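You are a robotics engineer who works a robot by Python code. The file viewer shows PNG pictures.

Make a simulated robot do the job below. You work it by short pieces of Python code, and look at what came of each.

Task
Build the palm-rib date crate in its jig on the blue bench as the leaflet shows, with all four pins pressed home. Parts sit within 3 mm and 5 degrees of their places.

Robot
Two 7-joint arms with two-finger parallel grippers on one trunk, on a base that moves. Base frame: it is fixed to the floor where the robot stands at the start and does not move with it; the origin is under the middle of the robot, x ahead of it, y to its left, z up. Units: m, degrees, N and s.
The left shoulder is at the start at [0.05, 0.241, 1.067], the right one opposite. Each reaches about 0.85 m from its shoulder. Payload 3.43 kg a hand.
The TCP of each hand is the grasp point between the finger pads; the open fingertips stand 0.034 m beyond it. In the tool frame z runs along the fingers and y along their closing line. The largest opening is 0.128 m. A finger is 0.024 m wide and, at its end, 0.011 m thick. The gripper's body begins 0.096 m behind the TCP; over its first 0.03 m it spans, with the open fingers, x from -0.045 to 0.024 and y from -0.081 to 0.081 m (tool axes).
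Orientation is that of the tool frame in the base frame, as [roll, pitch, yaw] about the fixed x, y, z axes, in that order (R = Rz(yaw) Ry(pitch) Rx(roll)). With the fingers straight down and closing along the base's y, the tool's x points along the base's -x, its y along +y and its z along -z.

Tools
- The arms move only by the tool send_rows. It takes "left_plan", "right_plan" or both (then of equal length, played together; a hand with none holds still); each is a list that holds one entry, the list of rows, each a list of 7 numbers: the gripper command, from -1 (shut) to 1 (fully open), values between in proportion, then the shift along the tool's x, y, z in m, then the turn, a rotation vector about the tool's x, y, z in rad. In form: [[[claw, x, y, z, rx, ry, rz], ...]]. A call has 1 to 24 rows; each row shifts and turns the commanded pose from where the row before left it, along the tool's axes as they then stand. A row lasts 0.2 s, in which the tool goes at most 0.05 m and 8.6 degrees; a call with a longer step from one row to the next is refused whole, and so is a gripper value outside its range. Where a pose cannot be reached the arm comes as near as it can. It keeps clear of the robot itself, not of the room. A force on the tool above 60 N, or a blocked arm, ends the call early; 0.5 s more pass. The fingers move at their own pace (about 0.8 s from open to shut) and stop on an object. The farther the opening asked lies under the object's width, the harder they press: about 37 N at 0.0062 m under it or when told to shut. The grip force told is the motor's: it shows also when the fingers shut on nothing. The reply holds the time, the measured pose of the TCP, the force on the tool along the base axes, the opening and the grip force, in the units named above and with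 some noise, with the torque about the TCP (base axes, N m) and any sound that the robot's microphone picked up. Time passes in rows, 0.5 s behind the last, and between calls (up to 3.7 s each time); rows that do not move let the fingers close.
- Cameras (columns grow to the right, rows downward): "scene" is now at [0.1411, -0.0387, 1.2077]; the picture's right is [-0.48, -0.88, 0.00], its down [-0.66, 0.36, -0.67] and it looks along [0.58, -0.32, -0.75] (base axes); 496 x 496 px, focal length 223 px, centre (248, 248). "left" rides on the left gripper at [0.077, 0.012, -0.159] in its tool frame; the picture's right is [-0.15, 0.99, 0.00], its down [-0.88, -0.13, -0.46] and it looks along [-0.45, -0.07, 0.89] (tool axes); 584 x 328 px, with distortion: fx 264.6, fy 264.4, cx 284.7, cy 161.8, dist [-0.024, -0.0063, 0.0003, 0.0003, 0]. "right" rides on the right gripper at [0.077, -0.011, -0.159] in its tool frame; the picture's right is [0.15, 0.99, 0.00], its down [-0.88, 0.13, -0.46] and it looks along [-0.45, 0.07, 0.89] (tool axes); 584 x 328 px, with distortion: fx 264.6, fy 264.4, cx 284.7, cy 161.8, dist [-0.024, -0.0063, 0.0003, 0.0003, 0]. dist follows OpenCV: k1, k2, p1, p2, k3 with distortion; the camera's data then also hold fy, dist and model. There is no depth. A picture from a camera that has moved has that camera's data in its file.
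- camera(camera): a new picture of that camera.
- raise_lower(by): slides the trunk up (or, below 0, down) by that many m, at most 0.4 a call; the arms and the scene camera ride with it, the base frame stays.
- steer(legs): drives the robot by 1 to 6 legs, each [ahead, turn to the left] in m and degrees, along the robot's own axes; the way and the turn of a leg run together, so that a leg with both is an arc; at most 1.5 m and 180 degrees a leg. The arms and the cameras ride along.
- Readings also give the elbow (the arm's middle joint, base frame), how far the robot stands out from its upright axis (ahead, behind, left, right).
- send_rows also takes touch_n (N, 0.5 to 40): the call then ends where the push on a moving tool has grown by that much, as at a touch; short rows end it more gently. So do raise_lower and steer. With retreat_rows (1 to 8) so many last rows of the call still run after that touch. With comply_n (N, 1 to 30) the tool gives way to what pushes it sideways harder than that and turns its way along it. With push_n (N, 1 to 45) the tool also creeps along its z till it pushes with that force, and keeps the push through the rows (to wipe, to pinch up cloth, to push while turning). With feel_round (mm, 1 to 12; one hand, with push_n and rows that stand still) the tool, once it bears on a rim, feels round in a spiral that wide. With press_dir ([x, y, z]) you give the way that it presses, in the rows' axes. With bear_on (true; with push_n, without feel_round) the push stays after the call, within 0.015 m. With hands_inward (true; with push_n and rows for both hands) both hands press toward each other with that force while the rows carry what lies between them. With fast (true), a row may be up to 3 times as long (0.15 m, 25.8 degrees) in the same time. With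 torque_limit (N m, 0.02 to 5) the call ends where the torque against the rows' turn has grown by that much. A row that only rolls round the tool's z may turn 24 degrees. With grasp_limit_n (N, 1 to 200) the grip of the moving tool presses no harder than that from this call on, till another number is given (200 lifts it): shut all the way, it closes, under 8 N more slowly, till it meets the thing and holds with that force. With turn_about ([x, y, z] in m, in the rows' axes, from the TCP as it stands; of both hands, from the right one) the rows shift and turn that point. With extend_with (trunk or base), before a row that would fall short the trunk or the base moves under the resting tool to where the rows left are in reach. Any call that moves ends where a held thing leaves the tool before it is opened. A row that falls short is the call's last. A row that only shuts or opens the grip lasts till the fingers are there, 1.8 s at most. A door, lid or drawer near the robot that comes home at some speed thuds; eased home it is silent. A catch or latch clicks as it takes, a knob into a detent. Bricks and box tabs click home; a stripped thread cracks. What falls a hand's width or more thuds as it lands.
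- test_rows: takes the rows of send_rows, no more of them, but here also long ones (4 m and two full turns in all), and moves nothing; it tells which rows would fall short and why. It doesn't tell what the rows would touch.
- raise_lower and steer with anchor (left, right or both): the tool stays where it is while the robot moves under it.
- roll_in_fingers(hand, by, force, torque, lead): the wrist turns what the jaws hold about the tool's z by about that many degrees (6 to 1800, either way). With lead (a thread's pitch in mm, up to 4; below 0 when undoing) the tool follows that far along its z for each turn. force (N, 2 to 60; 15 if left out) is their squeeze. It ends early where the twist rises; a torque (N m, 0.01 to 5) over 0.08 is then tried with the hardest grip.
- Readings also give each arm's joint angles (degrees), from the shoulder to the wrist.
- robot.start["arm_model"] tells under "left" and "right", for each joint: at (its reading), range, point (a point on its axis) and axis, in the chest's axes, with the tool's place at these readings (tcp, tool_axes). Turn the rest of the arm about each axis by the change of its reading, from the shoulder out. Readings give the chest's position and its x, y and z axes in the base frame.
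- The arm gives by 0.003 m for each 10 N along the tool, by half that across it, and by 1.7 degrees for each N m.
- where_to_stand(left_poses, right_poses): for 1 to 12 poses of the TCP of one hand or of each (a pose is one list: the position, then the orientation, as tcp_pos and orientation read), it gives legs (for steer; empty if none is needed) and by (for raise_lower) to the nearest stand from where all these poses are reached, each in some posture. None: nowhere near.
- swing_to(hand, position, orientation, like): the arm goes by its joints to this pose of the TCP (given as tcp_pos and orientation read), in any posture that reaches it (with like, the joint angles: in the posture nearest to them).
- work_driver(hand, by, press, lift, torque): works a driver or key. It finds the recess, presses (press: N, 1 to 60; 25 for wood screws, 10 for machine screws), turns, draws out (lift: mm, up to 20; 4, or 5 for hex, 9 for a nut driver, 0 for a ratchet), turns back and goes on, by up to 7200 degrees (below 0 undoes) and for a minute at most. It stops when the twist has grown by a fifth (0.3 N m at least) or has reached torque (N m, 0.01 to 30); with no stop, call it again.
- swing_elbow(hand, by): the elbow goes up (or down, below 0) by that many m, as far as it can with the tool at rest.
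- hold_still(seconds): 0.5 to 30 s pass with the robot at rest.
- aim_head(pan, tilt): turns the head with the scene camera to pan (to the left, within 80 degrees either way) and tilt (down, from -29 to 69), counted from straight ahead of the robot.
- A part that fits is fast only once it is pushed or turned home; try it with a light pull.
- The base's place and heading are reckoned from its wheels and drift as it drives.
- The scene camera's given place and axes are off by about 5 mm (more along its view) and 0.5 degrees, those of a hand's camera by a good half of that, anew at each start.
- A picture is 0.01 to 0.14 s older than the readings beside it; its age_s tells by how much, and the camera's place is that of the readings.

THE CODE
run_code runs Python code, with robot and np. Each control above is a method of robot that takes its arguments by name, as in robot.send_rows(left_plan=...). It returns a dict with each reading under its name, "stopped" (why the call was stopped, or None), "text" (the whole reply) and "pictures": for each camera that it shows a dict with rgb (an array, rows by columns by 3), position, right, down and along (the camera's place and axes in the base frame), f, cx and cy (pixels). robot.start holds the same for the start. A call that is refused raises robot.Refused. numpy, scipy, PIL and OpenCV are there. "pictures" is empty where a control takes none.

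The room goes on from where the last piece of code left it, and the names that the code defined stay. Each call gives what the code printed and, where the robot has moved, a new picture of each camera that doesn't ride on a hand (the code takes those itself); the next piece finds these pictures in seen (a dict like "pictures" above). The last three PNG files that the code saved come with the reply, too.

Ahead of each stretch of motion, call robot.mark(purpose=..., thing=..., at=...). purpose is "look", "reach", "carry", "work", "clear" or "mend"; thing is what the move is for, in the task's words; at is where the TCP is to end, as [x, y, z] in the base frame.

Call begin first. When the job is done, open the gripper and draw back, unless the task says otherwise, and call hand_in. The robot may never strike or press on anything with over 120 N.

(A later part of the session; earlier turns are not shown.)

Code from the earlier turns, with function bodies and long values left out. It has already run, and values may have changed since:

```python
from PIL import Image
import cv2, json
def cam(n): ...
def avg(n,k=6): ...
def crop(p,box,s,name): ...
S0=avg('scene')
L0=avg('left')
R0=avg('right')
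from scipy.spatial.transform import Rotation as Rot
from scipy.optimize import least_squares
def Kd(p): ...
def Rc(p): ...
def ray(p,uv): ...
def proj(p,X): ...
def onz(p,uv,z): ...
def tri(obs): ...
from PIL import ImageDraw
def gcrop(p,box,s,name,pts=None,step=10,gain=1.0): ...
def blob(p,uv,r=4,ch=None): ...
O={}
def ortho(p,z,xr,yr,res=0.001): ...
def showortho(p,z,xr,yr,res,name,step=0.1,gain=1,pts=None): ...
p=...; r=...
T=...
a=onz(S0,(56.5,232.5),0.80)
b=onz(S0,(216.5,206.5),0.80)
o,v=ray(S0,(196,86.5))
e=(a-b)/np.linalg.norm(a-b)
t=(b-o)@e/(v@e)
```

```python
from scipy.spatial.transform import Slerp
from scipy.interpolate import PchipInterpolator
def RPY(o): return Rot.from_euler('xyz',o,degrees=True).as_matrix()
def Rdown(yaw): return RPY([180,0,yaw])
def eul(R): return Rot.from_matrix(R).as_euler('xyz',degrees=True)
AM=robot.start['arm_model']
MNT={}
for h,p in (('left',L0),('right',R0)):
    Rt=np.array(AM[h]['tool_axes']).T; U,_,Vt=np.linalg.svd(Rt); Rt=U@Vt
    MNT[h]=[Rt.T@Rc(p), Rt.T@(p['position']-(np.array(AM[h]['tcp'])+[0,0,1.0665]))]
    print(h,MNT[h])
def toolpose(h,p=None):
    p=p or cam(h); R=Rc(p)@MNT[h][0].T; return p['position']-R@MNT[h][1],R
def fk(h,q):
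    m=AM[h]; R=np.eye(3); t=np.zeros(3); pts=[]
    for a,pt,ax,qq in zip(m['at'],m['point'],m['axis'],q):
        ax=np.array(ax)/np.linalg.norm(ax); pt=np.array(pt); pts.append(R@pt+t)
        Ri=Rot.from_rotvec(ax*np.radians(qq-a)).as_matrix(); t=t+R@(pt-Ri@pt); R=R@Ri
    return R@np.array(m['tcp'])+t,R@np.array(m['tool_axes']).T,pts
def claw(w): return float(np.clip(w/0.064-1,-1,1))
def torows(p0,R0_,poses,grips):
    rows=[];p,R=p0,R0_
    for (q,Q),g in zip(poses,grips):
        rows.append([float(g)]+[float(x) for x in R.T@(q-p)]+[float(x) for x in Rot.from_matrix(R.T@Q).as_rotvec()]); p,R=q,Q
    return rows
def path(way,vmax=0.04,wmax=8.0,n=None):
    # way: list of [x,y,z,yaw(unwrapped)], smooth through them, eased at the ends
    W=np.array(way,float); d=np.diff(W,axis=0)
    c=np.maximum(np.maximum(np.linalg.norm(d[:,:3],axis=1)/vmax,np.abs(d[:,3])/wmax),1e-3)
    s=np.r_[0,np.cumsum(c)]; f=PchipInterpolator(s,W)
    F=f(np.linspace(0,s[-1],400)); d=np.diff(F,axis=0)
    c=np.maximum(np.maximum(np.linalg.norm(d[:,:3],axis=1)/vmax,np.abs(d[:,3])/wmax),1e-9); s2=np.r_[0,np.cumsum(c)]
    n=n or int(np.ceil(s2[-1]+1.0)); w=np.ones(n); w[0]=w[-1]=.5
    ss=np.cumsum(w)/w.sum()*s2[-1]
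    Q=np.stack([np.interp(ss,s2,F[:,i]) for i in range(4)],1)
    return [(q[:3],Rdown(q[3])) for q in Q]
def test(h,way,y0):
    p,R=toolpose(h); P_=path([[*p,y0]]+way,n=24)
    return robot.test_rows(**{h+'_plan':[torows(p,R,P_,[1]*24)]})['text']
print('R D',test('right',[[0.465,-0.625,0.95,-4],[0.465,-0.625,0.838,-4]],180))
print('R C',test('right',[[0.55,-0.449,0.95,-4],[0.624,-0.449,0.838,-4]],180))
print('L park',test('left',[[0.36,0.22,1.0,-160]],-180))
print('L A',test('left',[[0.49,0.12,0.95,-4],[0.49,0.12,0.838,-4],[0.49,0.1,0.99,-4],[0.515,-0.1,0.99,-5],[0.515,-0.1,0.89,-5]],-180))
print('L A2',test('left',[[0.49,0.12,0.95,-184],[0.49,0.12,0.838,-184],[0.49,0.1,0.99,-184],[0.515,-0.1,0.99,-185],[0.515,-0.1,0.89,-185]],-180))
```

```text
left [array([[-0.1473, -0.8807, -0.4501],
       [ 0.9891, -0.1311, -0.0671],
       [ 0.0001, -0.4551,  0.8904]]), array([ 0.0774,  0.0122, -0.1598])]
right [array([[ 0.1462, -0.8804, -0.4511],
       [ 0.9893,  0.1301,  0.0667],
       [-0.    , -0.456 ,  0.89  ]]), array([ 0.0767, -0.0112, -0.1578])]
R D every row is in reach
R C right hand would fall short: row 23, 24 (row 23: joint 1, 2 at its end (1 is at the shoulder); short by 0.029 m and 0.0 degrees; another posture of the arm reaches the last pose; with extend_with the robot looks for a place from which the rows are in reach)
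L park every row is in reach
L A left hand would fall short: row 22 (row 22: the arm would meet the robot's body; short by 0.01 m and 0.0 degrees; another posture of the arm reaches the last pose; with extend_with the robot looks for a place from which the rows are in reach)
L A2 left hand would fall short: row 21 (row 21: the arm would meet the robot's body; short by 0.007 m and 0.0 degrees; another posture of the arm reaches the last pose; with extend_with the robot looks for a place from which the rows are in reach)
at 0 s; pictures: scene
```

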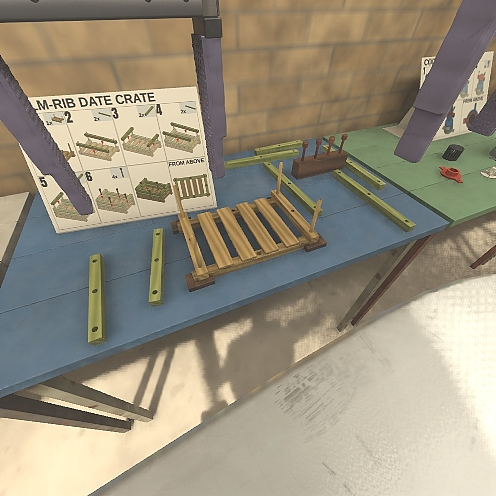

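```python
LOG={'left':[],'right':[]}; YAW={'left':-180.,'right':180.}; GR={'left':1.,'right':1.}
def curyaw(h,R):
    y=np.degrees(np.arctan2(R[1,0],R[0,0])); return YAW[h]+(y-YAW[h]+180)%360-180
def rep(h,r):
    global last
    last=r; p=cam(h); LOG[h].append((r[h+'_tcp_pos'],r[h+'_orientation'],{k:v for k,v in p.items() if k!='rgb'}))
    t,R=toolpose(h,p); YAW[h]=curyaw(h,R)
    print('t',r['t'],'stop',r['stopped'],'| tcp',t,eul(R).round(2),'read',r[h+'_tcp_pos'],'F',r[h+'_force'],'T',r[h+'_wrist_torque'],'gap',r[h+'_finger_gap'],r[h+'_gripper_force'],'\n   q',r[h+'_joint angles'],'elbow',r[h+'_elbow'],'chest',r['chest position'])
def send(h,rows,**kw):
    for i in range(0,len(rows),24):
        r=robot.send_rows(**{h+'_plan':[rows[i:i+24]]},**kw)
        if r['stopped']: break
    rep(h,r); return r
def go(h,way,g=None,vmax=0.04,wmax=8.0,dry=False,**kw):
    p,R=toolpose(h); P_=path([[*p,curyaw(h,R)]]+way,vmax,wmax)
    g=GR[h] if g is None else g
    rows=torows(p,R,P_,[g]*len(P_))
    idx=np.unique(np.linspace(0,len(P_)-1,min(24,len(P_))).round().astype(int))
    t=robot.test_rows(**{h+'_plan':[torows(p,R,[P_[i] for i in idx],[g]*len(idx))]})['text']
    if dry or 'every row is in reach' not in t:
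        print('NOT MOVED' if not dry else 'dry',len(rows),t); return None
    GR[h]=g
    return send(h,rows,**kw)
robot.mark(purpose='clear',thing='palm-rib date crate',at=[0.36,0.22,1.02])
r=go('left',[[0.36,0.22,1.02,-160]]); print(r['text'], r['pictures'].keys())
S1=avg('scene');L1=avg('left')
crop(S1,(0,60,496,400),2.6,'a.png');crop(L1,(0,0,584,328),2,'b.png');crop(S1,(0,80,230,240),5.5,'c.png')
```

```text
t 2.2 stop None | tcp [0.361  0.2203 1.0186] [-179.98   -0.02 -160.18] read [0.3612, 0.22, 1.0195] F [0.0, 0.4, -0.3] T [-0.05, 0.0, -0.01] gap 0.1283 0.1 
   q [119.1, 52.7, -87.3, 114.4, -62.5, 105.5, -94.2] elbow [0.2281, 0.4745, 1.1677] chest [-0.0003, 0.001, 1.0683]
t: 2.2
left_tcp_pos: [0.3612, 0.22, 1.0195]
left_orientation: [180.0, -0.1, -160.1]
left_force: [0.0, 0.4, -0.3]
left_wrist_torque: [-0.05, 0.0, -0.01]
left_finger_gap: 0.1283
left_gripper_force: 0.1
left_joint angles: [119.1, 52.7, -87.3, 114.4, -62.5, 105.5, -94.2]
left_elbow: [0.2281, 0.4745, 1.1677]
right_tcp_pos: [0.2554, -0.3575, 1.1344]
right_orientation: [-180.0, -0.1, 180.0]
right_force: [-0.1, -1.4, -0.2]
right_wrist_torque: [-0.01, 0.03, -0.01]
right_finger_gap: 0.1278
right_gripper_force: 0.1
right_joint angles: [11.3, 119.6, 32.4, 109.5, -42.8, 115.2, -143.5]
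right_elbow: [0.0358, -0.5038, 1.2292]
left joints allow a turn about the tool's z of: [80.0, -290.0]
trunk travel left (down, up): [-0.238, 0.163]
robot x, y, heading: [-0.0006, 0.0002, -0.2]
stands out: [0.408, 0.28, 0.537, 0.579]
chest position: [-0.0003, 0.001, 1.0683]
chest axes: [[1.0, 0.0, 0.0001], [0.0, 1.0, -0.0001], [-0.0001, 0.0001, 1.0]]
head pan, tilt: [-28.6, 48.2] dict_keys([])
at 2 s; pictures: scene, a.png, b.png, c.png
```

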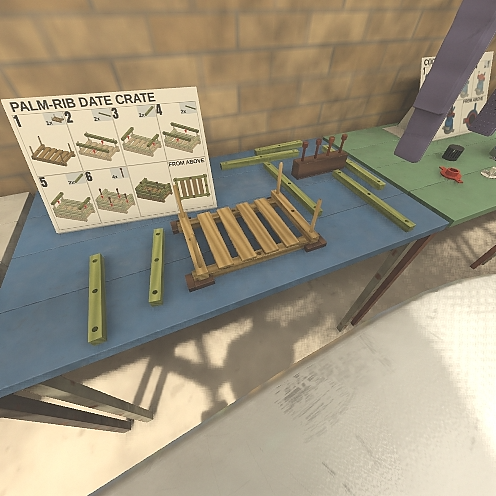

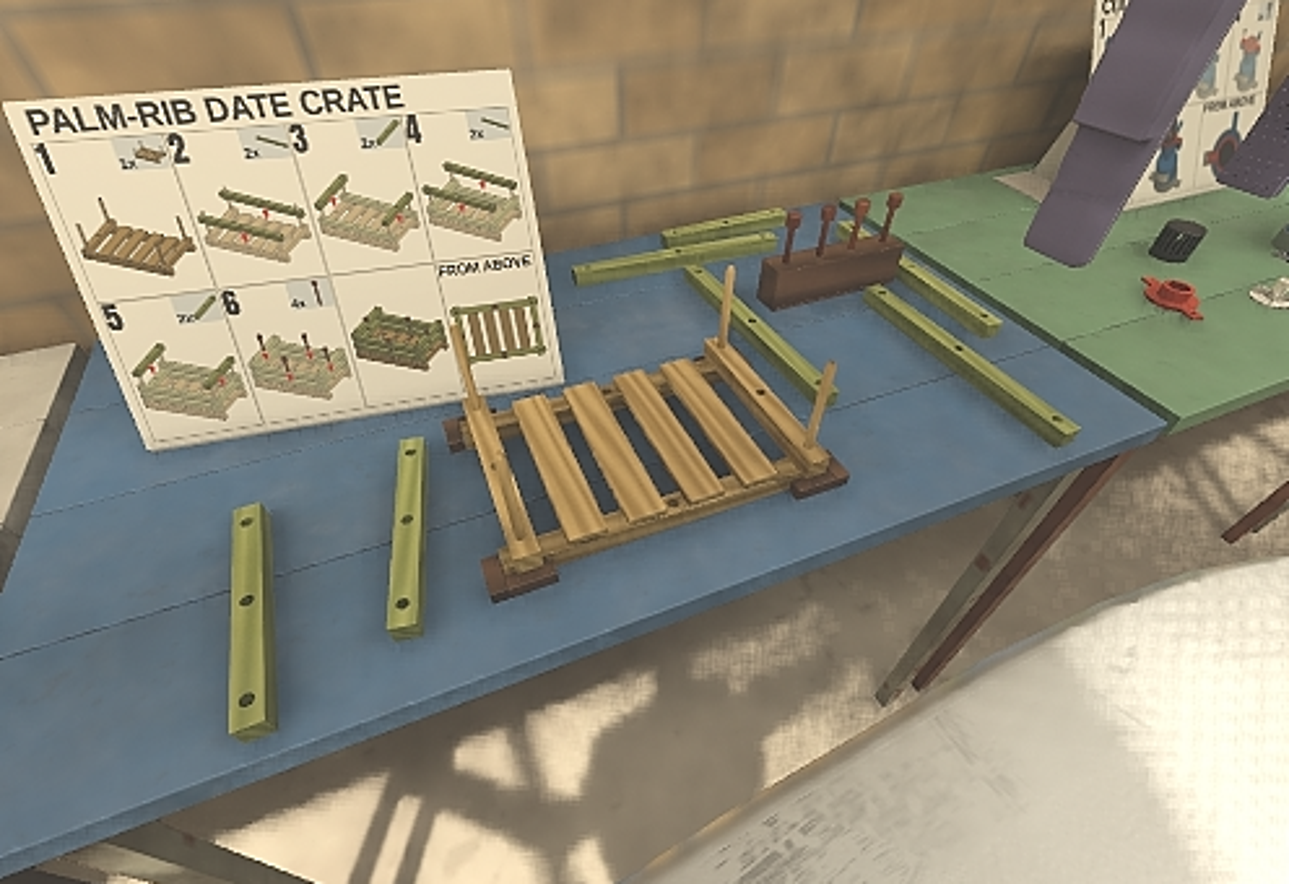

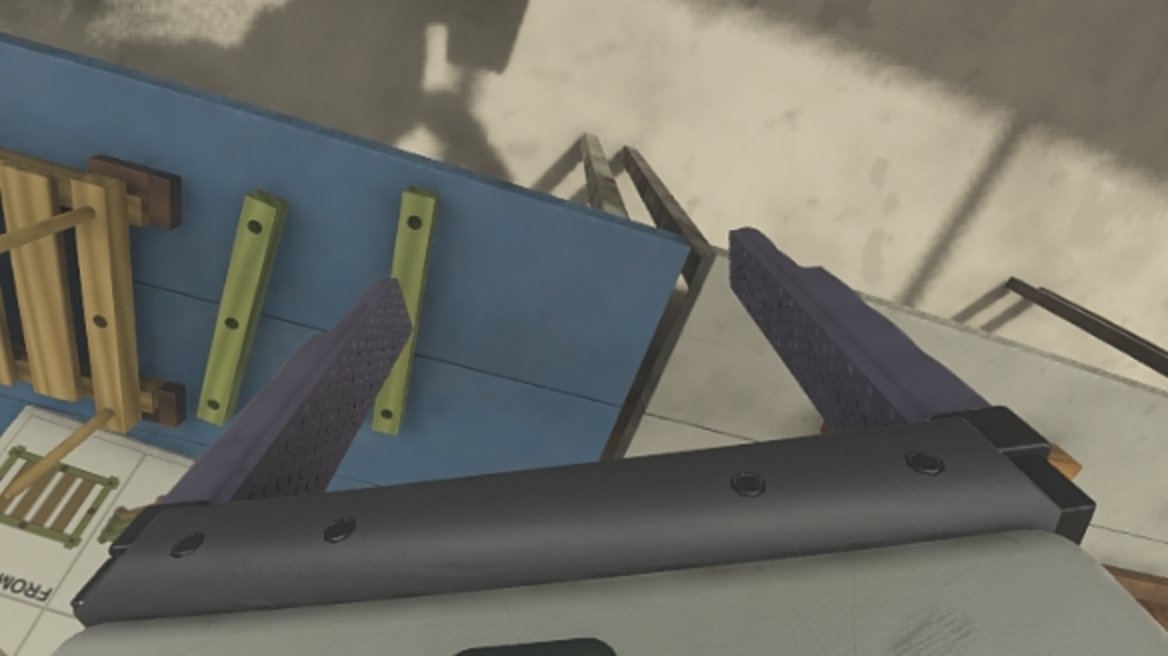

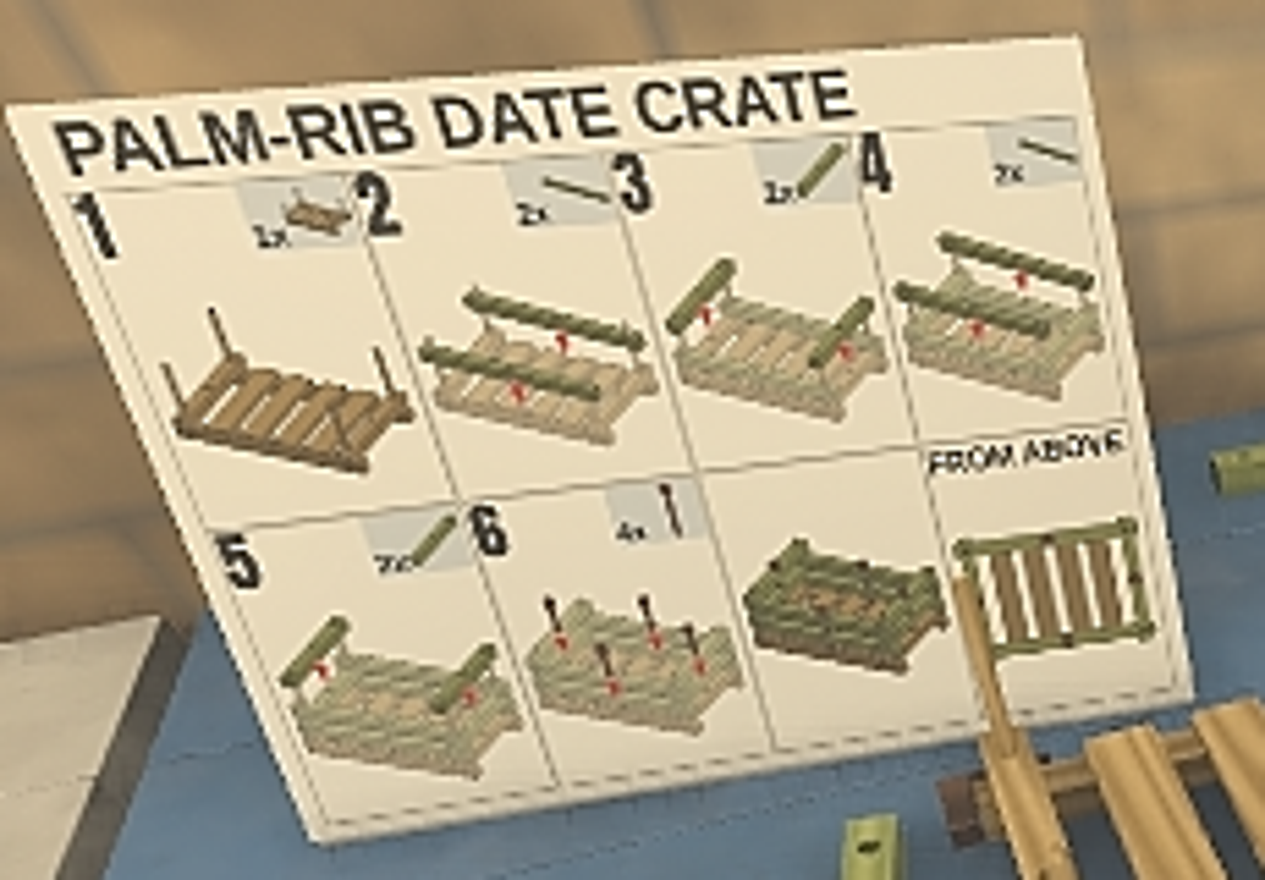

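```python
def Rz(a): return Rot.from_euler('z',a,degrees=True).as_matrix()
def ik(h,pos,R,stand=(0,0,0),cz=1.0665,q0=None,ez=None):
    pc=Rz(-stand[2])@(np.array(pos)-[stand[0],stand[1],cz]); Rr=Rz(-stand[2])@R
    rg=np.array(AM[h]['range']); q0=np.array(q0 if q0 is not None else [100,40,-80,80,-70,95,0],float)
    def f(q):
        p,Q,pts=fk(h,q); e=np.r_[(p-pc)*1000,Rot.from_matrix(Q.T@Rr).as_rotvec()*300,(q-q0)*0.003]
        if ez is not None: e=np.r_[e,(pts[3][2]+cz-ez)*10]
        return e
    s=least_squares(f,np.clip(q0,rg[:,0]+1,rg[:,1]-1),bounds=(rg[:,0],rg[:,1])); p,Q,pts=fk(h,s.x)
    return s.x.round(0),round(np.linalg.norm(s.fun[:6]),1),(Rz(stand[2])@pts[3]+[stand[0],stand[1],cz]).round(3)
TT={'Dup':[0.465,-0.625,0.98,-4],'D':[0.465,-0.625,0.838,-4],'C':[0.624,-0.449,0.838,-4],'Cup':[0.624,-0.449,0.98,-4],'A':[0.492,0.119,0.838,-4],'B':[0.511,-0.012,0.838,-16],
'N+':[0.419,-0.223,0.98,84],'N-':[0.419,-0.223,0.98,-96],'F+':[0.585,-0.238,0.98,84],'F-':[0.585,-0.238,0.98,-96],'L':[0.515,-0.1,0.98,-6],'R':[0.488,-0.364,0.98,-6]}
for st in [(0,0,15)]:
    for k,v in TT.items(): print(k,*ik('right',v[:3],Rdown(v[3]),st,ez=1.13))
```

```text
Dup [ 170.   85. -144.   56. -101.  114.  -16.] 0.0 [ 0.212 -0.512  1.099]
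D [ 17. 102. -36.  64. -71.  79. -14.] 0.0 [ 0.189 -0.515  1.123]
C [ 116.   60. -137.   54.  -65.   79.    5.] 0.0 [ 0.328 -0.434  1.125]
Cup [111.  59. -95.  43. -92. 107.   3.] 0.0 [ 0.337 -0.423  1.13 ]
A [ 103.    8. -108.   74.  -73.   78.   82.] 0.0 [ 0.41  -0.165  1.129]
B [ 104.   31. -109.   92.  -78.   79.   89.] 0.0 [ 0.407 -0.289  1.129]
N+ [123.  72. -98. 119. -69. 106. -19.] 0.0 [ 0.279 -0.474  1.127]
N- [124.  72. -99. 119. -69. 106. 160.] 0.0 [ 0.278 -0.474  1.129]
F+ [109.  55. -91.  79. -82. 106. -44.] 0.0 [ 0.351 -0.406  1.13 ]
F- [109.  55. -91.  79. -82. 106. 136.] 0.0 [ 0.351 -0.406  1.13 ]
L [105.  44. -84.  93. -78. 106.  73.] 0.0 [ 0.383 -0.356  1.13 ]
R [ 149.   79. -129.   98.  -78.  107.   38.] 0.0 [ 0.236 -0.499  1.123]
at 2 s; pictures: none, as the robot has not moved
```

```python
for st,cz in [((0.07,0,0),1.19),((0.07,0,0),1.15)]:
    print(st,cz)
    for k,v in TT.items(): print(k,*ik('right',v[:3],Rdown(v[3]),st,cz=cz,q0=[70,40,-70,80,-70,95,0],ez=1.08 if v[2]<0.9 else 1.11))
print(ik('left',[0.492,0.119,0.838],Rdown(176),(0.07,0,0),cz=1.19,q0=[70,40,-70,80,-70,95,-120],ez=1.1))
print(ik('left',[0.515,-0.1,0.98],Rdown(176),(0.07,0,0),cz=1.19,q0=[70,40,-70,80,-70,95,-120],ez=1.15))
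```

```text
(0.07, 0, 0) 1.19
Dup [  35.   70.   -7.   72. -116.  112.  -12.] 0.0 [ 0.198 -0.532  1.114]
D [  21.   68.  -14.   68. -112.   90.  -12.] 0.0 [ 0.181 -0.527  1.084]
C [  59.   45.  -52.   56. -116.   90.    8.] 0.0 [ 0.323 -0.45   1.083]
Cup [  67.   44.  -37.   61. -125.  112.    7.] 0.0 [ 0.341 -0.446  1.115]
A [  68.  -10.  -84.   67. -113.   90.   80.] 0.0 [ 0.401 -0.168  1.08 ]
B [  68.   13.  -84.   88. -111.   90.   89.] 0.0 [ 0.406 -0.294  1.08 ]
N+ [ 63.  53. -54. 129. -94. 111. -14.] 0.0 [ 0.303 -0.48   1.111]
N- [ 63.  53. -54. 129. -94. 111. 166.] 0.0 [ 0.303 -0.48   1.111]
F+ [  70.   37.  -55.   88. -108.  111.  -41.] 0.0 [ 0.365 -0.415  1.112]
F- [  69.   37.  -54.   88. -108.  112.  139.] 0.0 [ 0.365 -0.414  1.111]
L [  72.   25.  -63.  101. -103.  111.   75.] 0.0 [ 0.398 -0.356  1.111]
R [  53.   63.  -38.  109. -100.  111.   42.] 0.0 [ 0.248 -0.513  1.112]
(0.07, 0, 0) 1.15
Dup [  52.   77.  -27.   71. -107.  111.   -9.] 0.0 [ 0.195 -0.541  1.115]
D [  29.   76.  -26.   70. -103.   89.   -9.] 0.0 [ 0.177 -0.539  1.084]
C [  69.   50.  -66.   59. -105.   90.   11.] 0.0 [ 0.324 -0.465  1.081]
Cup [  77.   47.  -49.   60. -115.  112.    9.] 0.0 [ 0.341 -0.456  1.113]
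A [  76.   -9.  -87.   70. -104.   90.   83.] 0.0 [ 0.415 -0.171  1.08 ]
B [  76.   14.  -87.   90. -103.   90.   92.] 0.0 [ 0.417 -0.298  1.08 ]
N+ [ 75.  54. -59. 127. -85. 110. -13.] 0.0 [ 0.311 -0.483  1.11 ]
N- [ 75.  54. -59. 127. -85. 110. 168.] 0.0 [ 0.311 -0.483  1.111]
F+ [  79.   39.  -61.   87. -100.  111.  -40.] 0.0 [ 0.37  -0.421  1.111]
F- [  79.   39.  -61.   87. -100.  111.  140.] 0.0 [ 0.371 -0.42   1.111]
L [ 80.  26. -66. 100. -96. 111.  77.] 0.0 [ 0.405 -0.359  1.111]
R [ 68.  67. -51. 107. -93. 111.  44.] 0.0 [ 0.253 -0.519  1.111]
(array([  70.,   33.,  -87.,  104., -108.,   86., -113.]), np.float64(0.0), array([0.375, 0.395, 1.1  ]))
(array([  82.,   -8.,  -74.,   70., -104.,  103., -109.]), np.float64(0.0), array([0.422, 0.178, 1.151]))
at 2 s; pictures: none, as the robot has not moved
```

```python
robot.mark(purpose='reach',thing='long palm rib',at=[0.57,-0.43,1.02])
r=robot.steer(legs=[[0.07,0]]); print(r['stopped'],r['robot x, y, heading'])
S2=avg('scene');R2=avg('right');L2=avg('left')
r=robot.raise_lower(by=0.12); print(r['stopped'],r['chest position'],r['chest axes'])
S3=avg('scene');R3=avg('right');L3=avg('left')
q,e,el=ik('right',[0.57,-0.43,1.02],Rdown(-3),(0.07,0,0),cz=1.187,q0=[70,40,-70,80,-70,95,0],ez=1.18);print(q,e,el)
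r=robot.swing_to(hand='right',position=[0.57,-0.43,1.02],orientation=[180,0,-3],like=[float(x) for x in q]); YAW['right']=-3; rep('right',r)
S4=avg('scene');R4=avg('right')
crop(R4,(0,0,584,328),2.2,'a.png');crop(S3,(0,80,496,420),2.6,'b.png')
```

```text
None [0.0676, 0.0002, 0.2]
None [0.0711, 0.0004, 1.1864] [[1.0, 0.0004, -0.0001], [-0.0004, 1.0, 0.0], [0.0001, 0.0, 1.0]]
[ 85.  61. -70.  80. -95. 105.  21.] 0.0 [ 0.288 -0.502  1.18 ]
t 9.3 stop None | tcp [ 0.5716 -0.4292  1.0216] [179.88   0.01  -2.97] read [0.5705, -0.4297, 1.0199] F [-0.7, 0.8, 0.0] T [-0.04, -0.01, -0.02] gap 0.1278 0.1 
   q [84.3, 60.4, -68.3, 80.1, -95.9, 106.0, 21.3] elbow [0.2895, -0.5004, 1.1735] chest [0.0705, -0.0012, 1.1855]
at 9 s; pictures: scene, a.png, b.png
```

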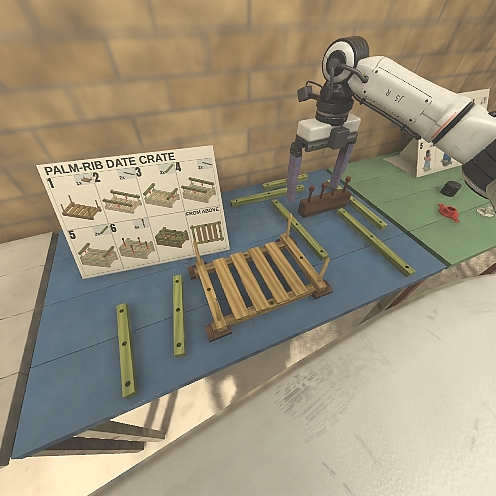

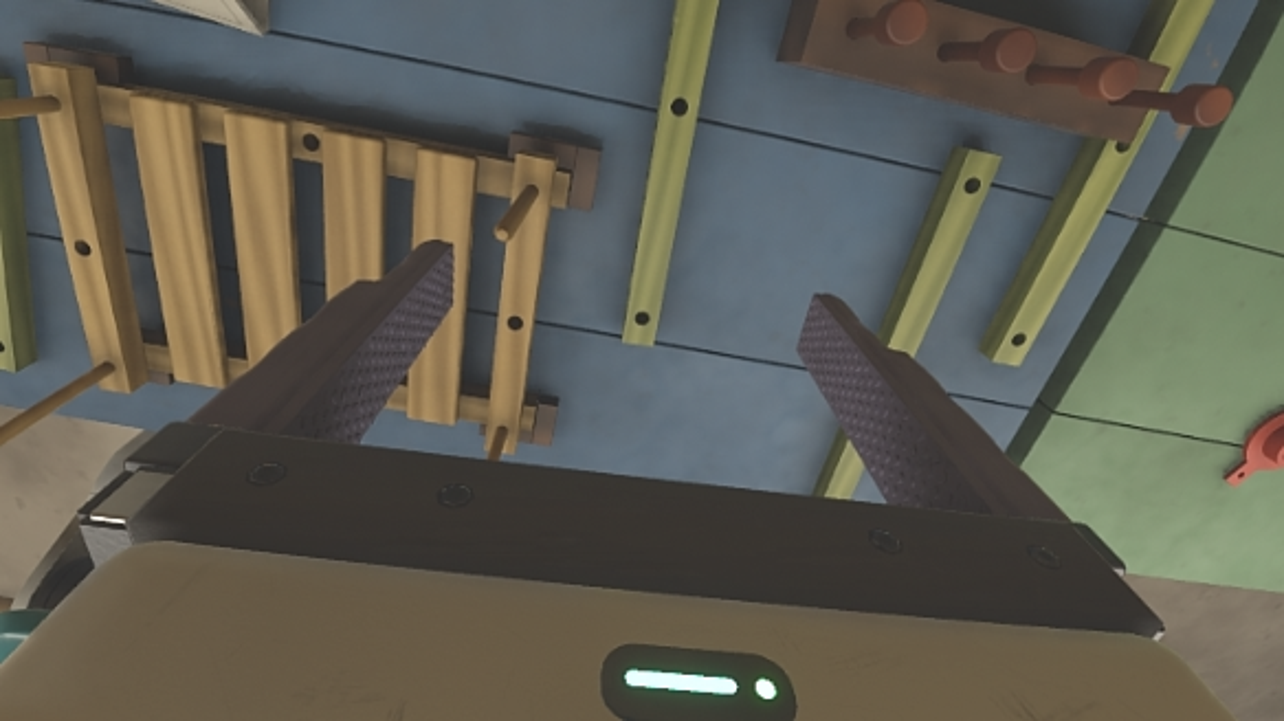

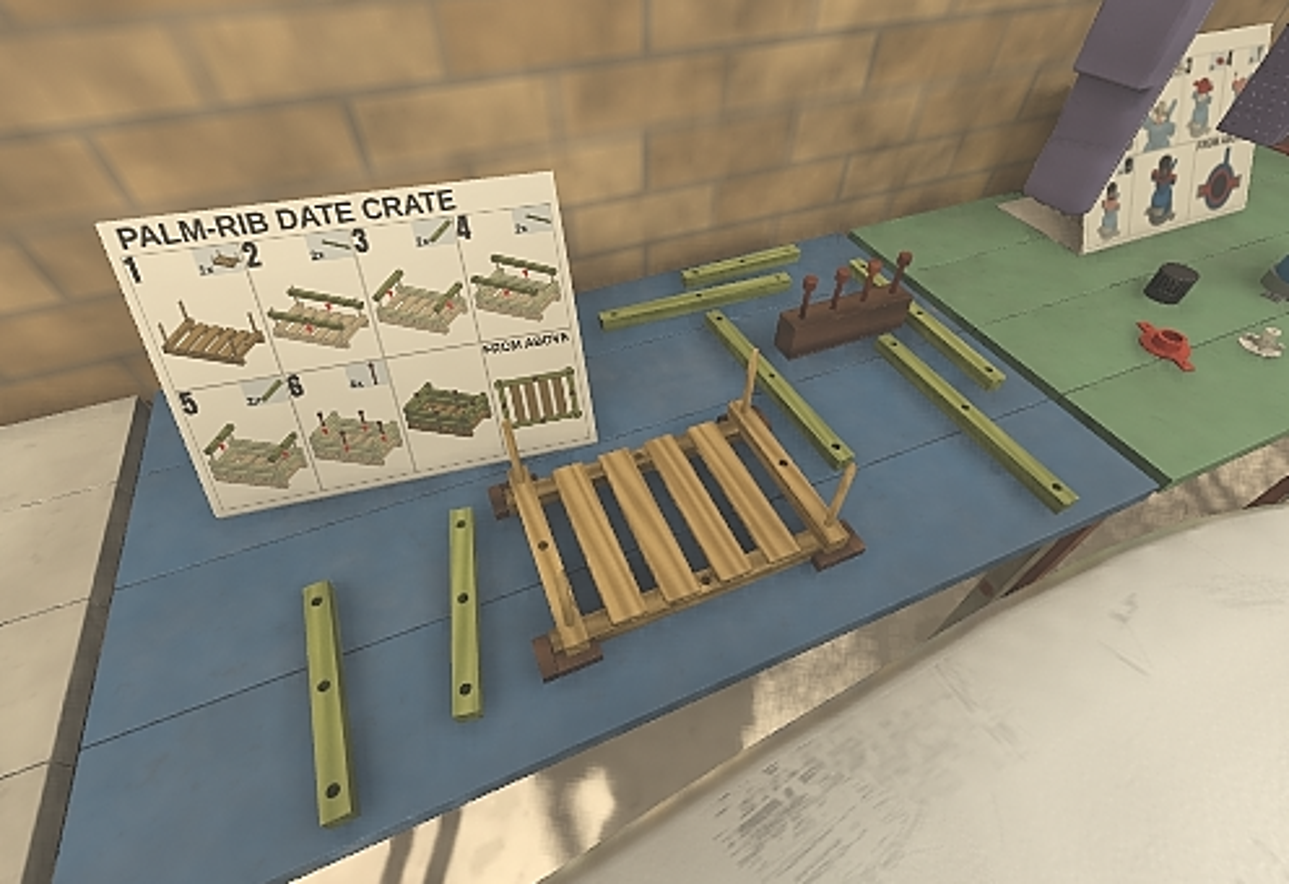

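```python
CAL={c:np.zeros(7) for c in ('scene','left','right')}
STO={0:np.zeros(3),1:np.zeros(3)}; CUR=1
V={}   # name -> (camera, stand, picture)
for n,c,s,p in [('S1','scene',0,S1),('L0','left',0,L0),('L1','left',0,L1),('R0','right',0,R0),('S2','scene',1,S2),('R2','right',1,R2),('L2','left',1,L2),('S3','scene',1,S3),('R3','right',1,R3),('L3','left',1,L3),('S4','scene',1,S4),('R4','right',1,R4)]: V[n]=(c,s,p)
def corr(c,p,s=None,cal=None,sto=None):
    k=(cal or CAL)[c]; R=Rc(p); pos=p['position']+R@k[:3]; R=R@Rot.from_rotvec(k[3:6]).as_matrix()
    if s is not None and s!=CUR:
        o=(sto or STO)[s]; Z=Rz(np.degrees(o[2])); pos=Z@pos+[o[0],o[1],0]; R=Z@R
    q=dict(p); q.update(position=pos,right=R[:,0],down=R[:,1],along=R[:,2],f=p['f']*(1+k[6]),fy=p.get('fy',p['f'])*(1+k[6])); return q
def cv_(n): c,s,p=V[n]; return corr(c,p,s)
def disc(p,X,half=0.012,res=0.00025,search=0.006,rad=0.0045,Rm=np.eye(3)):
    a=np.arange(-half,half+1e-9,res); A,B=np.meshgrid(a,a,indexing='ij')
    G=np.asarray(X)+A[...,None]*Rm[:,0]+B[...,None]*Rm[:,1]; uv=proj(p,G).astype(np.float32)
    H,W=p['rgb'].shape[:2]; c=uv[len(a)//2,len(a)//2]
    if not(5<c[0]<W-6 and 5<c[1]<H-6): return None
    col=cv2.remap(p['rgb'].astype(np.float32),uv[...,0],uv[...,1],cv2.INTER_CUBIC,borderMode=cv2.BORDER_REPLICATE); g=col[...,:2].mean(2)
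    kk=np.arange(-rad-0.003,rad+0.003+1e-9,res); rr=np.hypot(*np.meshgrid(kk,kk)); kin=(rr<rad*.85)*1.; ko=((rr>rad*1.15)&(rr<rad+0.003))*1.
    sc=cv2.filter2D(g,-1,ko/ko.sum())-cv2.filter2D(g,-1,kin/kin.sum()); sc[np.hypot(A,B)>search]=-1e3
    i,j=np.unravel_index(sc.argmax(),sc.shape); cx,cy=a[i],a[j]
    for it in range(3):
        th=np.linspace(0,2*np.pi,36,endpoint=False); rs=np.arange(0,rad+0.0031,0.0001)
        px=((cx+np.cos(th)[:,None]*rs+half)/res).astype(np.float32); py=((cy+np.sin(th)[:,None]*rs+half)/res).astype(np.float32)
        pr=cv2.remap(g,py,px,cv2.INTER_LINEAR,borderMode=cv2.BORDER_REPLICATE)
        lo=np.median(pr[:,rs<rad*.5]); hi=pr[:,rs>rad+0.001].max(1)
        ok=(hi>lo*1.45)&(hi>0.7*np.median(hi))
        if ok.sum()<26: return None
        e=np.array([rs[np.argmax((pr[k]>(lo+hi[k])/2)&(rs>rad*.3))] for k in range(36)])
        M=np.c_[np.cos(th),np.sin(th),np.ones(36)]; s=np.linalg.lstsq(M[ok],e[ok],rcond=None)[0]; cx+=s[0];cy+=s[1]; rms=np.std((M@s-e)[ok])
    if rms>0.0006 or not(rad*.65<s[2]<rad*1.4) or np.hypot(cx,cy)>search+0.001: return None
    Y=np.asarray(X)+cx*Rm[:,0]+cy*Rm[:,1]
    return proj(p,Y),Y,s[2],rms
PT={k:tri(O[k])[0] for k in O}
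for k in PT: PT[k][2]=0.84 if k in('mL','mR') else 0.82
PT.update({k:np.array(v+[0.82]) for k,v in dict(C1=[.4917,-.4389],C2=[.6243,-.4487],C3=[.7585,-.4547],D3=[.598,-.634],E1=[.498,-.705],E2=[.6315,-.718],F2=[.8223,-.462],G2=[.8668,-.5736]).items()})
OB={}
def detect(views,pts,search=0.006):
    for n in views:
        p=cv_(n)
        for k in pts:
            OB.pop((n,k),None); d=disc(p,PT[k],half=search+0.009,search=search)
            if d is not None: OB[(n,k)]=(d[0],d[2],d[3])
def ba(verbose=True,extra=None):
    global CAL,STO
    names=[k for k in PT if any(o[1]==k for o in OB)]; cams=list(CAL); sts=[s for s in STO if s!=CUR]
    x0=np.r_[np.concatenate([CAL[c] for c in cams]),np.concatenate([STO[s] for s in sts]),np.concatenate([PT[k] for k in names])]
    P0=np.array([PT[k] for k in names]); byv={}
    for (n,k),o in OB.items(): byv.setdefault(n,[]).append((names.index(k),o[0]))
    def un(x):
        cal={c:x[7*i:7*i+7] for i,c in enumerate(cams)}; sto={s:x[21+3*i:24+3*i] for i,s in enumerate(sts)}; sto[CUR]=np.zeros(3)
        return cal,sto,x[21+3*len(sts):].reshape(-1,3)
    def f(x):
        cal,sto,X=un(x); e=[]
        for n,l in byv.items():
            c,s,p=V[n]; e.append((proj(corr(c,p,s,cal,sto),X[[i for i,_ in l]])-np.array([u for _,u in l])).ravel()/0.2)
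        for c in cams: e.append(cal[c]/(np.array([.005,.005,.008,.009,.009,.009,.003])*(1 if c=='scene' else .6)))
        for s in sts: e.append(sto[s]/[.02,.02,.03])
        e.append((X-P0).ravel()/0.03)
        if extra: e.append(extra(dict(zip(names,X))))
        return np.concatenate(e)
    s=least_squares(f,x0,loss='soft_l1',f_scale=1.5,x_scale=0.001); cal,sto,X=un(s.x); CAL.update(cal); STO.update(sto)
    cov=np.linalg.inv(s.jac.T@s.jac); sd=np.sqrt(np.diag(cov)); SD=sd[21+3*len(sts):].reshape(-1,3)
    for k,x in zip(names,X): PT[k]=x.copy()
    res={(n,k):np.linalg.norm(proj(cv_(n),PT[k])-o[0]) for (n,k),o in OB.items()}
    print('n',len(res),'median px',np.median(list(res.values())).round(3),'bad',{k:round(float(v),1) for k,v in res.items() if v>0.7})
    if verbose:
        for i,c in enumerate(cams): print(c,CAL[c][:3]*1000,np.degrees(CAL[c][3:6]),CAL[c][6].round(4),'sd',(sd[7*i:7*i+3]*1000).round(2))
        print(STO)
        for k,d in zip(names,SD):
            if verbose is True or k in verbose: print(k,PT[k],(d*1000).round(2),sum(o[1]==k for o in OB))
    return res
detect(V,list(PT),0.009); res=ba(False)
detect(V,list(PT),0.004); res=ba()
print({k:(round(v[1]*1000,2),round(v[2]*1000,2)) for k,v in OB.items() if k[0]=='R4'})
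```

```text
n 136 median px 0.149 bad {}
n 146 median px 0.158 bad {('R0', 'E1'): 0.7}
scene [ 1.3094  2.4675 -3.1788] [ 0.2897  0.0993 -0.077 ] 0.0005 sd [0.66 1.94 2.29]
left [ 2.5337 -2.7439 -0.865 ] [-0.1371  0.3154 -0.0402] -0.0001 sd [0.67 1.48 2.53]
right [-2.3924 -0.4884 -6.122 ] [-0.3714  0.3124  0.2135] 0.0002 sd [0.53 1.4  2.62]
{0: array([ 0.0014,  0.0004, -0.0008]), 1: array([0., 0., 0.])}
A1 [0.4061 0.1239 0.8193] [0.45 0.39 2.83] 11
A2 [0.491  0.1181 0.8196] [0.52 0.42 2.85] 9
A3 [0.5756 0.1124 0.8196] [0.64 0.42 2.87] 7
B1 [0.4312 0.0135 0.8191] [0.38 0.37 2.81] 11
B2 [ 0.5132 -0.0091  0.8194] [0.46 0.39 2.83] 8
B3 [ 0.5953 -0.0314  0.8196] [0.55 0.44 2.85] 8
mL [ 0.5183 -0.0945  0.8393] [0.32 0.34 2.79] 9
mR [ 0.4909 -0.3641  0.8391] [0.25 0.2  2.8 ] 9
mN [ 0.4202 -0.2207  0.8185] [0.28 0.31 2.81] 9
mF [ 0.5895 -0.2381  0.819 ] [0.31 0.3  2.81] 9
C1 [ 0.493  -0.4474  0.8192] [0.26 0.24 2.81] 8
D1 [ 0.3312 -0.6196  0.82  ] [0.36 0.72 2.91] 7
D2 [ 0.4667 -0.6321  0.8192] [0.46 0.75 2.89] 7
D3 [ 0.6015 -0.643   0.8199] [0.44 0.61 2.89] 6
E1 [ 0.5011 -0.7156  0.8192] [0.41 0.56 2.83] 8
E2 [ 0.6366 -0.7312  0.8183] [3.56 5.65 4.65] 3
C2 [ 0.6283 -0.455   0.8194] [0.35 0.36 2.85] 6
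C3 [ 0.7633 -0.4624  0.8196] [3.57 2.69 3.93] 4
F2 [ 0.8216 -0.4641  0.8238] [3.93 2.69 3.92] 4
G2 [ 0.8739 -0.5801  0.8207] [5.22 4.18 4.33] 3
{('R4', 'mL'): (np.float64(5.15), np.float64(0.13)), ('R4', 'mR'): (np.float64(5.18), np.float64(0.09)), ('R4', 'mF'): (np.float64(5.22), np.float64(0.11)), ('R4', 'C1'): (np.float64(5.09), np.float64(0.09)), ('R4', 'D3'): (np.float64(5.07), np.float64(0.1)), ('R4', 'E1'): (np.float64(5.09), np.float64(0.09)), ('R4', 'C2'): (np.float64(5.02), np.float64(0.1))}
at 9 s; pictures: none, as the robot has not moved
```

```python
def crate():
    c=(PT['mL']+PT['mR']+PT['mN']+PT['mF'])/4
    a=PT['mL']-PT['mR']; b=PT['mF']-PT['mN']; ya=np.degrees(np.arctan2(a[1],a[0]))-90; yb=np.degrees(np.arctan2(b[1],b[0]))
    print('crate',c,ya.round(2),yb.round(2),np.linalg.norm(a).round(4),np.linalg.norm(b).round(4))
    return c[:2],(ya*.27**2+yb*.17**2)/(.27**2+.17**2)
CC,CY=crate()
def cp(x,y,z): return np.r_[CC,z]+Rz(CY)@[x,y,0]
def posts(zs): return np.array([cp(x,y,z) for x in(-.085,.085) for y in(-.135,.135) for z in zs])
zs=[.84,.90,.92,.93]
p=cv_('R4'); t,R=toolpose('right',R4)
fp=[t+R@[x,y,z] for x in(-.012,0,.012) for y in(-.064,.064) for z in(0.034,0)]
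gcrop(p,(170,55,400,215),5.5,'a.png',pts=proj(p,np.r_[posts(zs),fp]),gain=1.6)
p=cv_('L0'); gcrop(p,(60,100,300,240),5,'b.png',pts=proj(p,posts(zs)),gain=1.5)
p=cv_('S2'); gcrop(p,(160,170,370,340),6,'c.png',pts=proj(p,posts(zs)))
```

```text
crate [ 0.5047 -0.2294  0.829 ] -5.81 -5.87 0.271 0.1702
at 9 s; pictures: a.png, b.png, c.png
```

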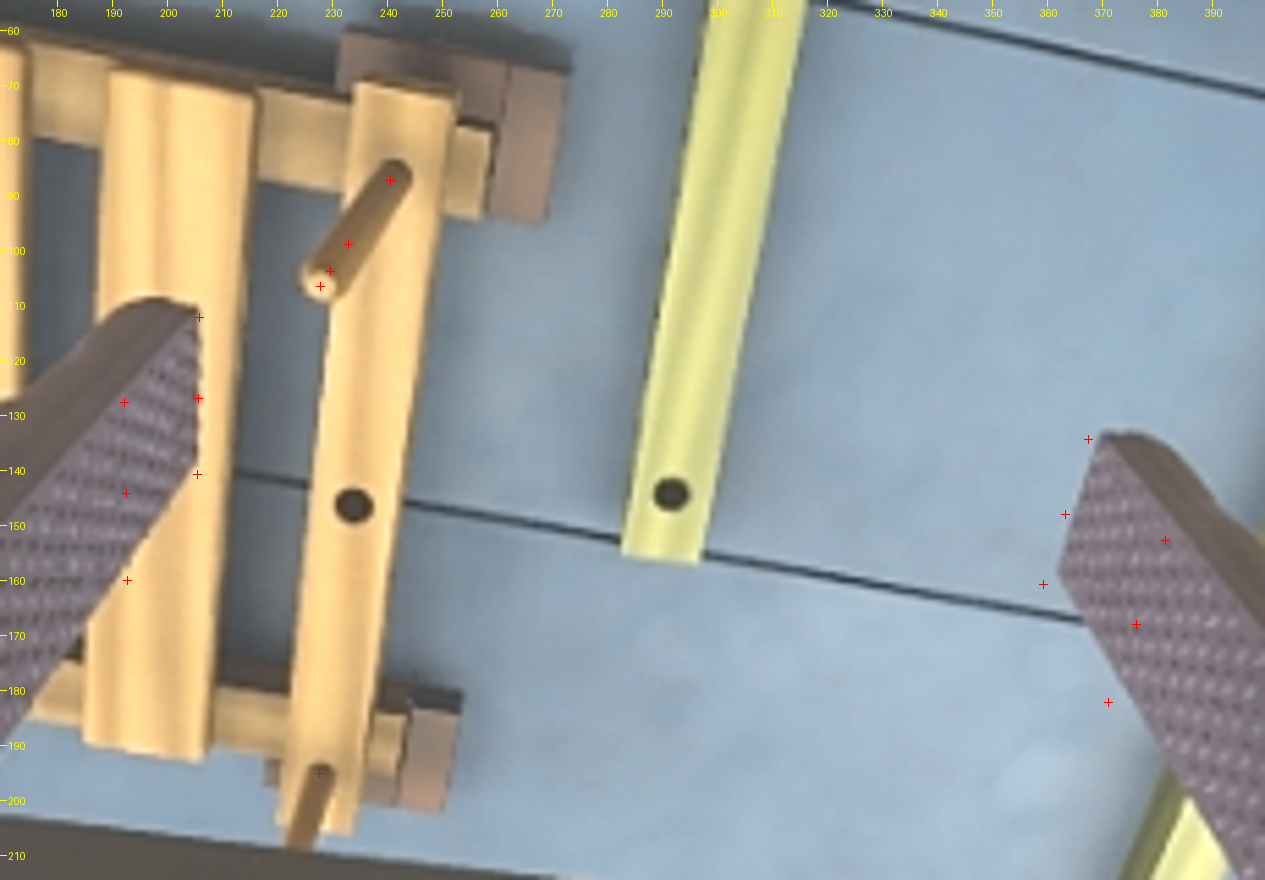

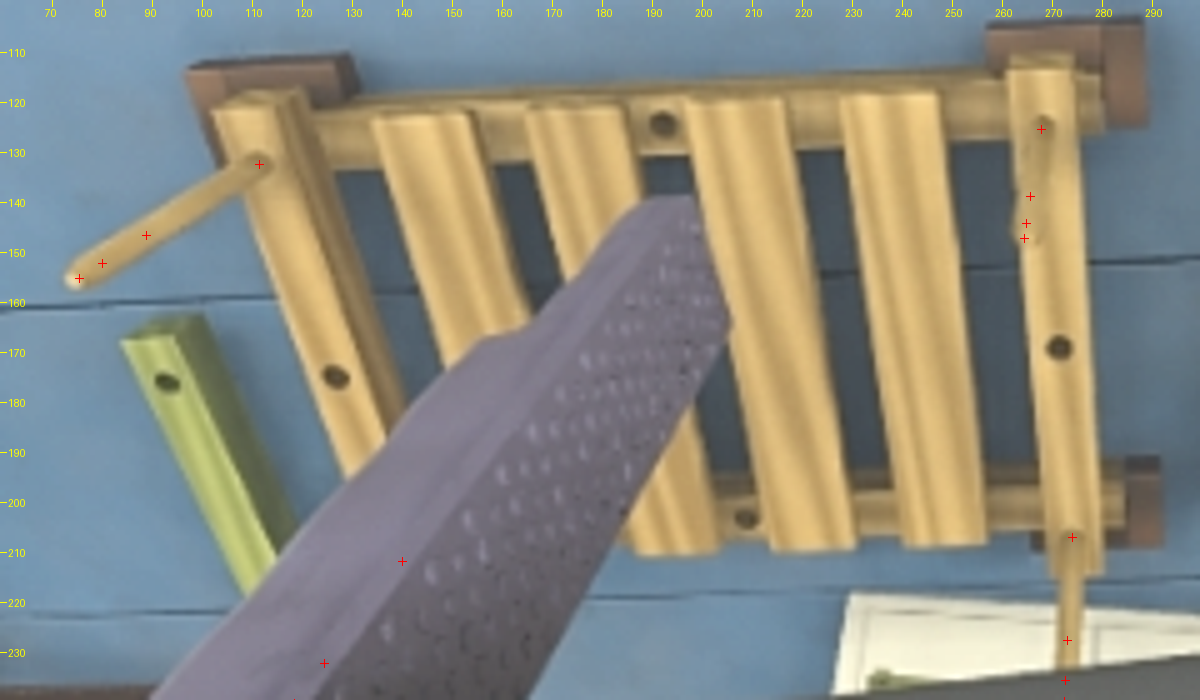

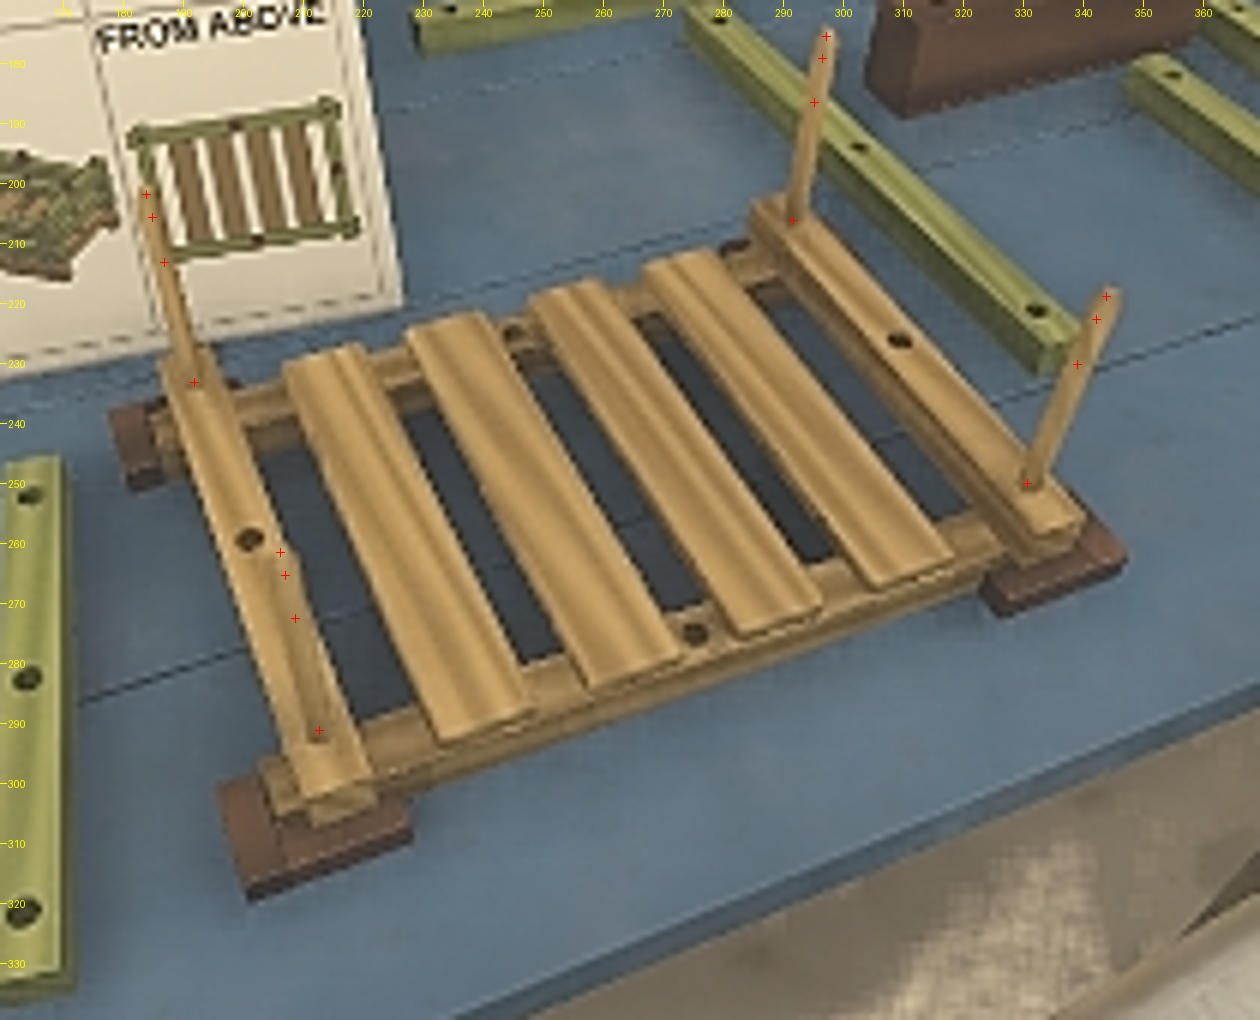

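```python
def tile(ims,name,cols=None):
    cols=cols or len(ims); w=max(i.width for i in ims);h=max(i.height for i in ims); T_=Image.new('RGB',(w*cols,h*((len(ims)+cols-1)//cols)))
    for k,i in enumerate(ims): T_.paste(i,(w*(k%cols),h*(k//cols)))
    T_.save(name)
def camtool(h,cal=None):
    p=dict({'left':L0,'right':R0}[h]); R=MNT[h][0]; p.update(position=MNT[h][1],right=R[:,0],down=R[:,1],along=R[:,2]); return corr(h,p,None,cal)
FP=np.array([[x,y,0.034] for y in(-.064,.064) for x in(.012,-.012)])
ims=[]
for h,p,boxes in (('right',R4,[(185,100,225,150),(345,120,385,170)]),('left',L1,[(180,128,220,178),(350,105,390,155)])):
    for b in boxes: ims.append(gcrop(p,b,12,'/tmp/x.png',pts=proj(camtool(h),FP),step=5,gain=1.6))
    print(proj(camtool(h),FP))
tile(ims,'a.png',2)
```

```text
[[205.6874 112.2113]
 [205.3613 140.8333]
 [367.3542 134.4926]
 [359.194  160.8508]]
[[196.5343 138.4147]
 [205.0343 165.0515]
 [360.3924 115.4578]
 [360.8718 144.2821]]
at 9 s; pictures: x.png, a.png
```

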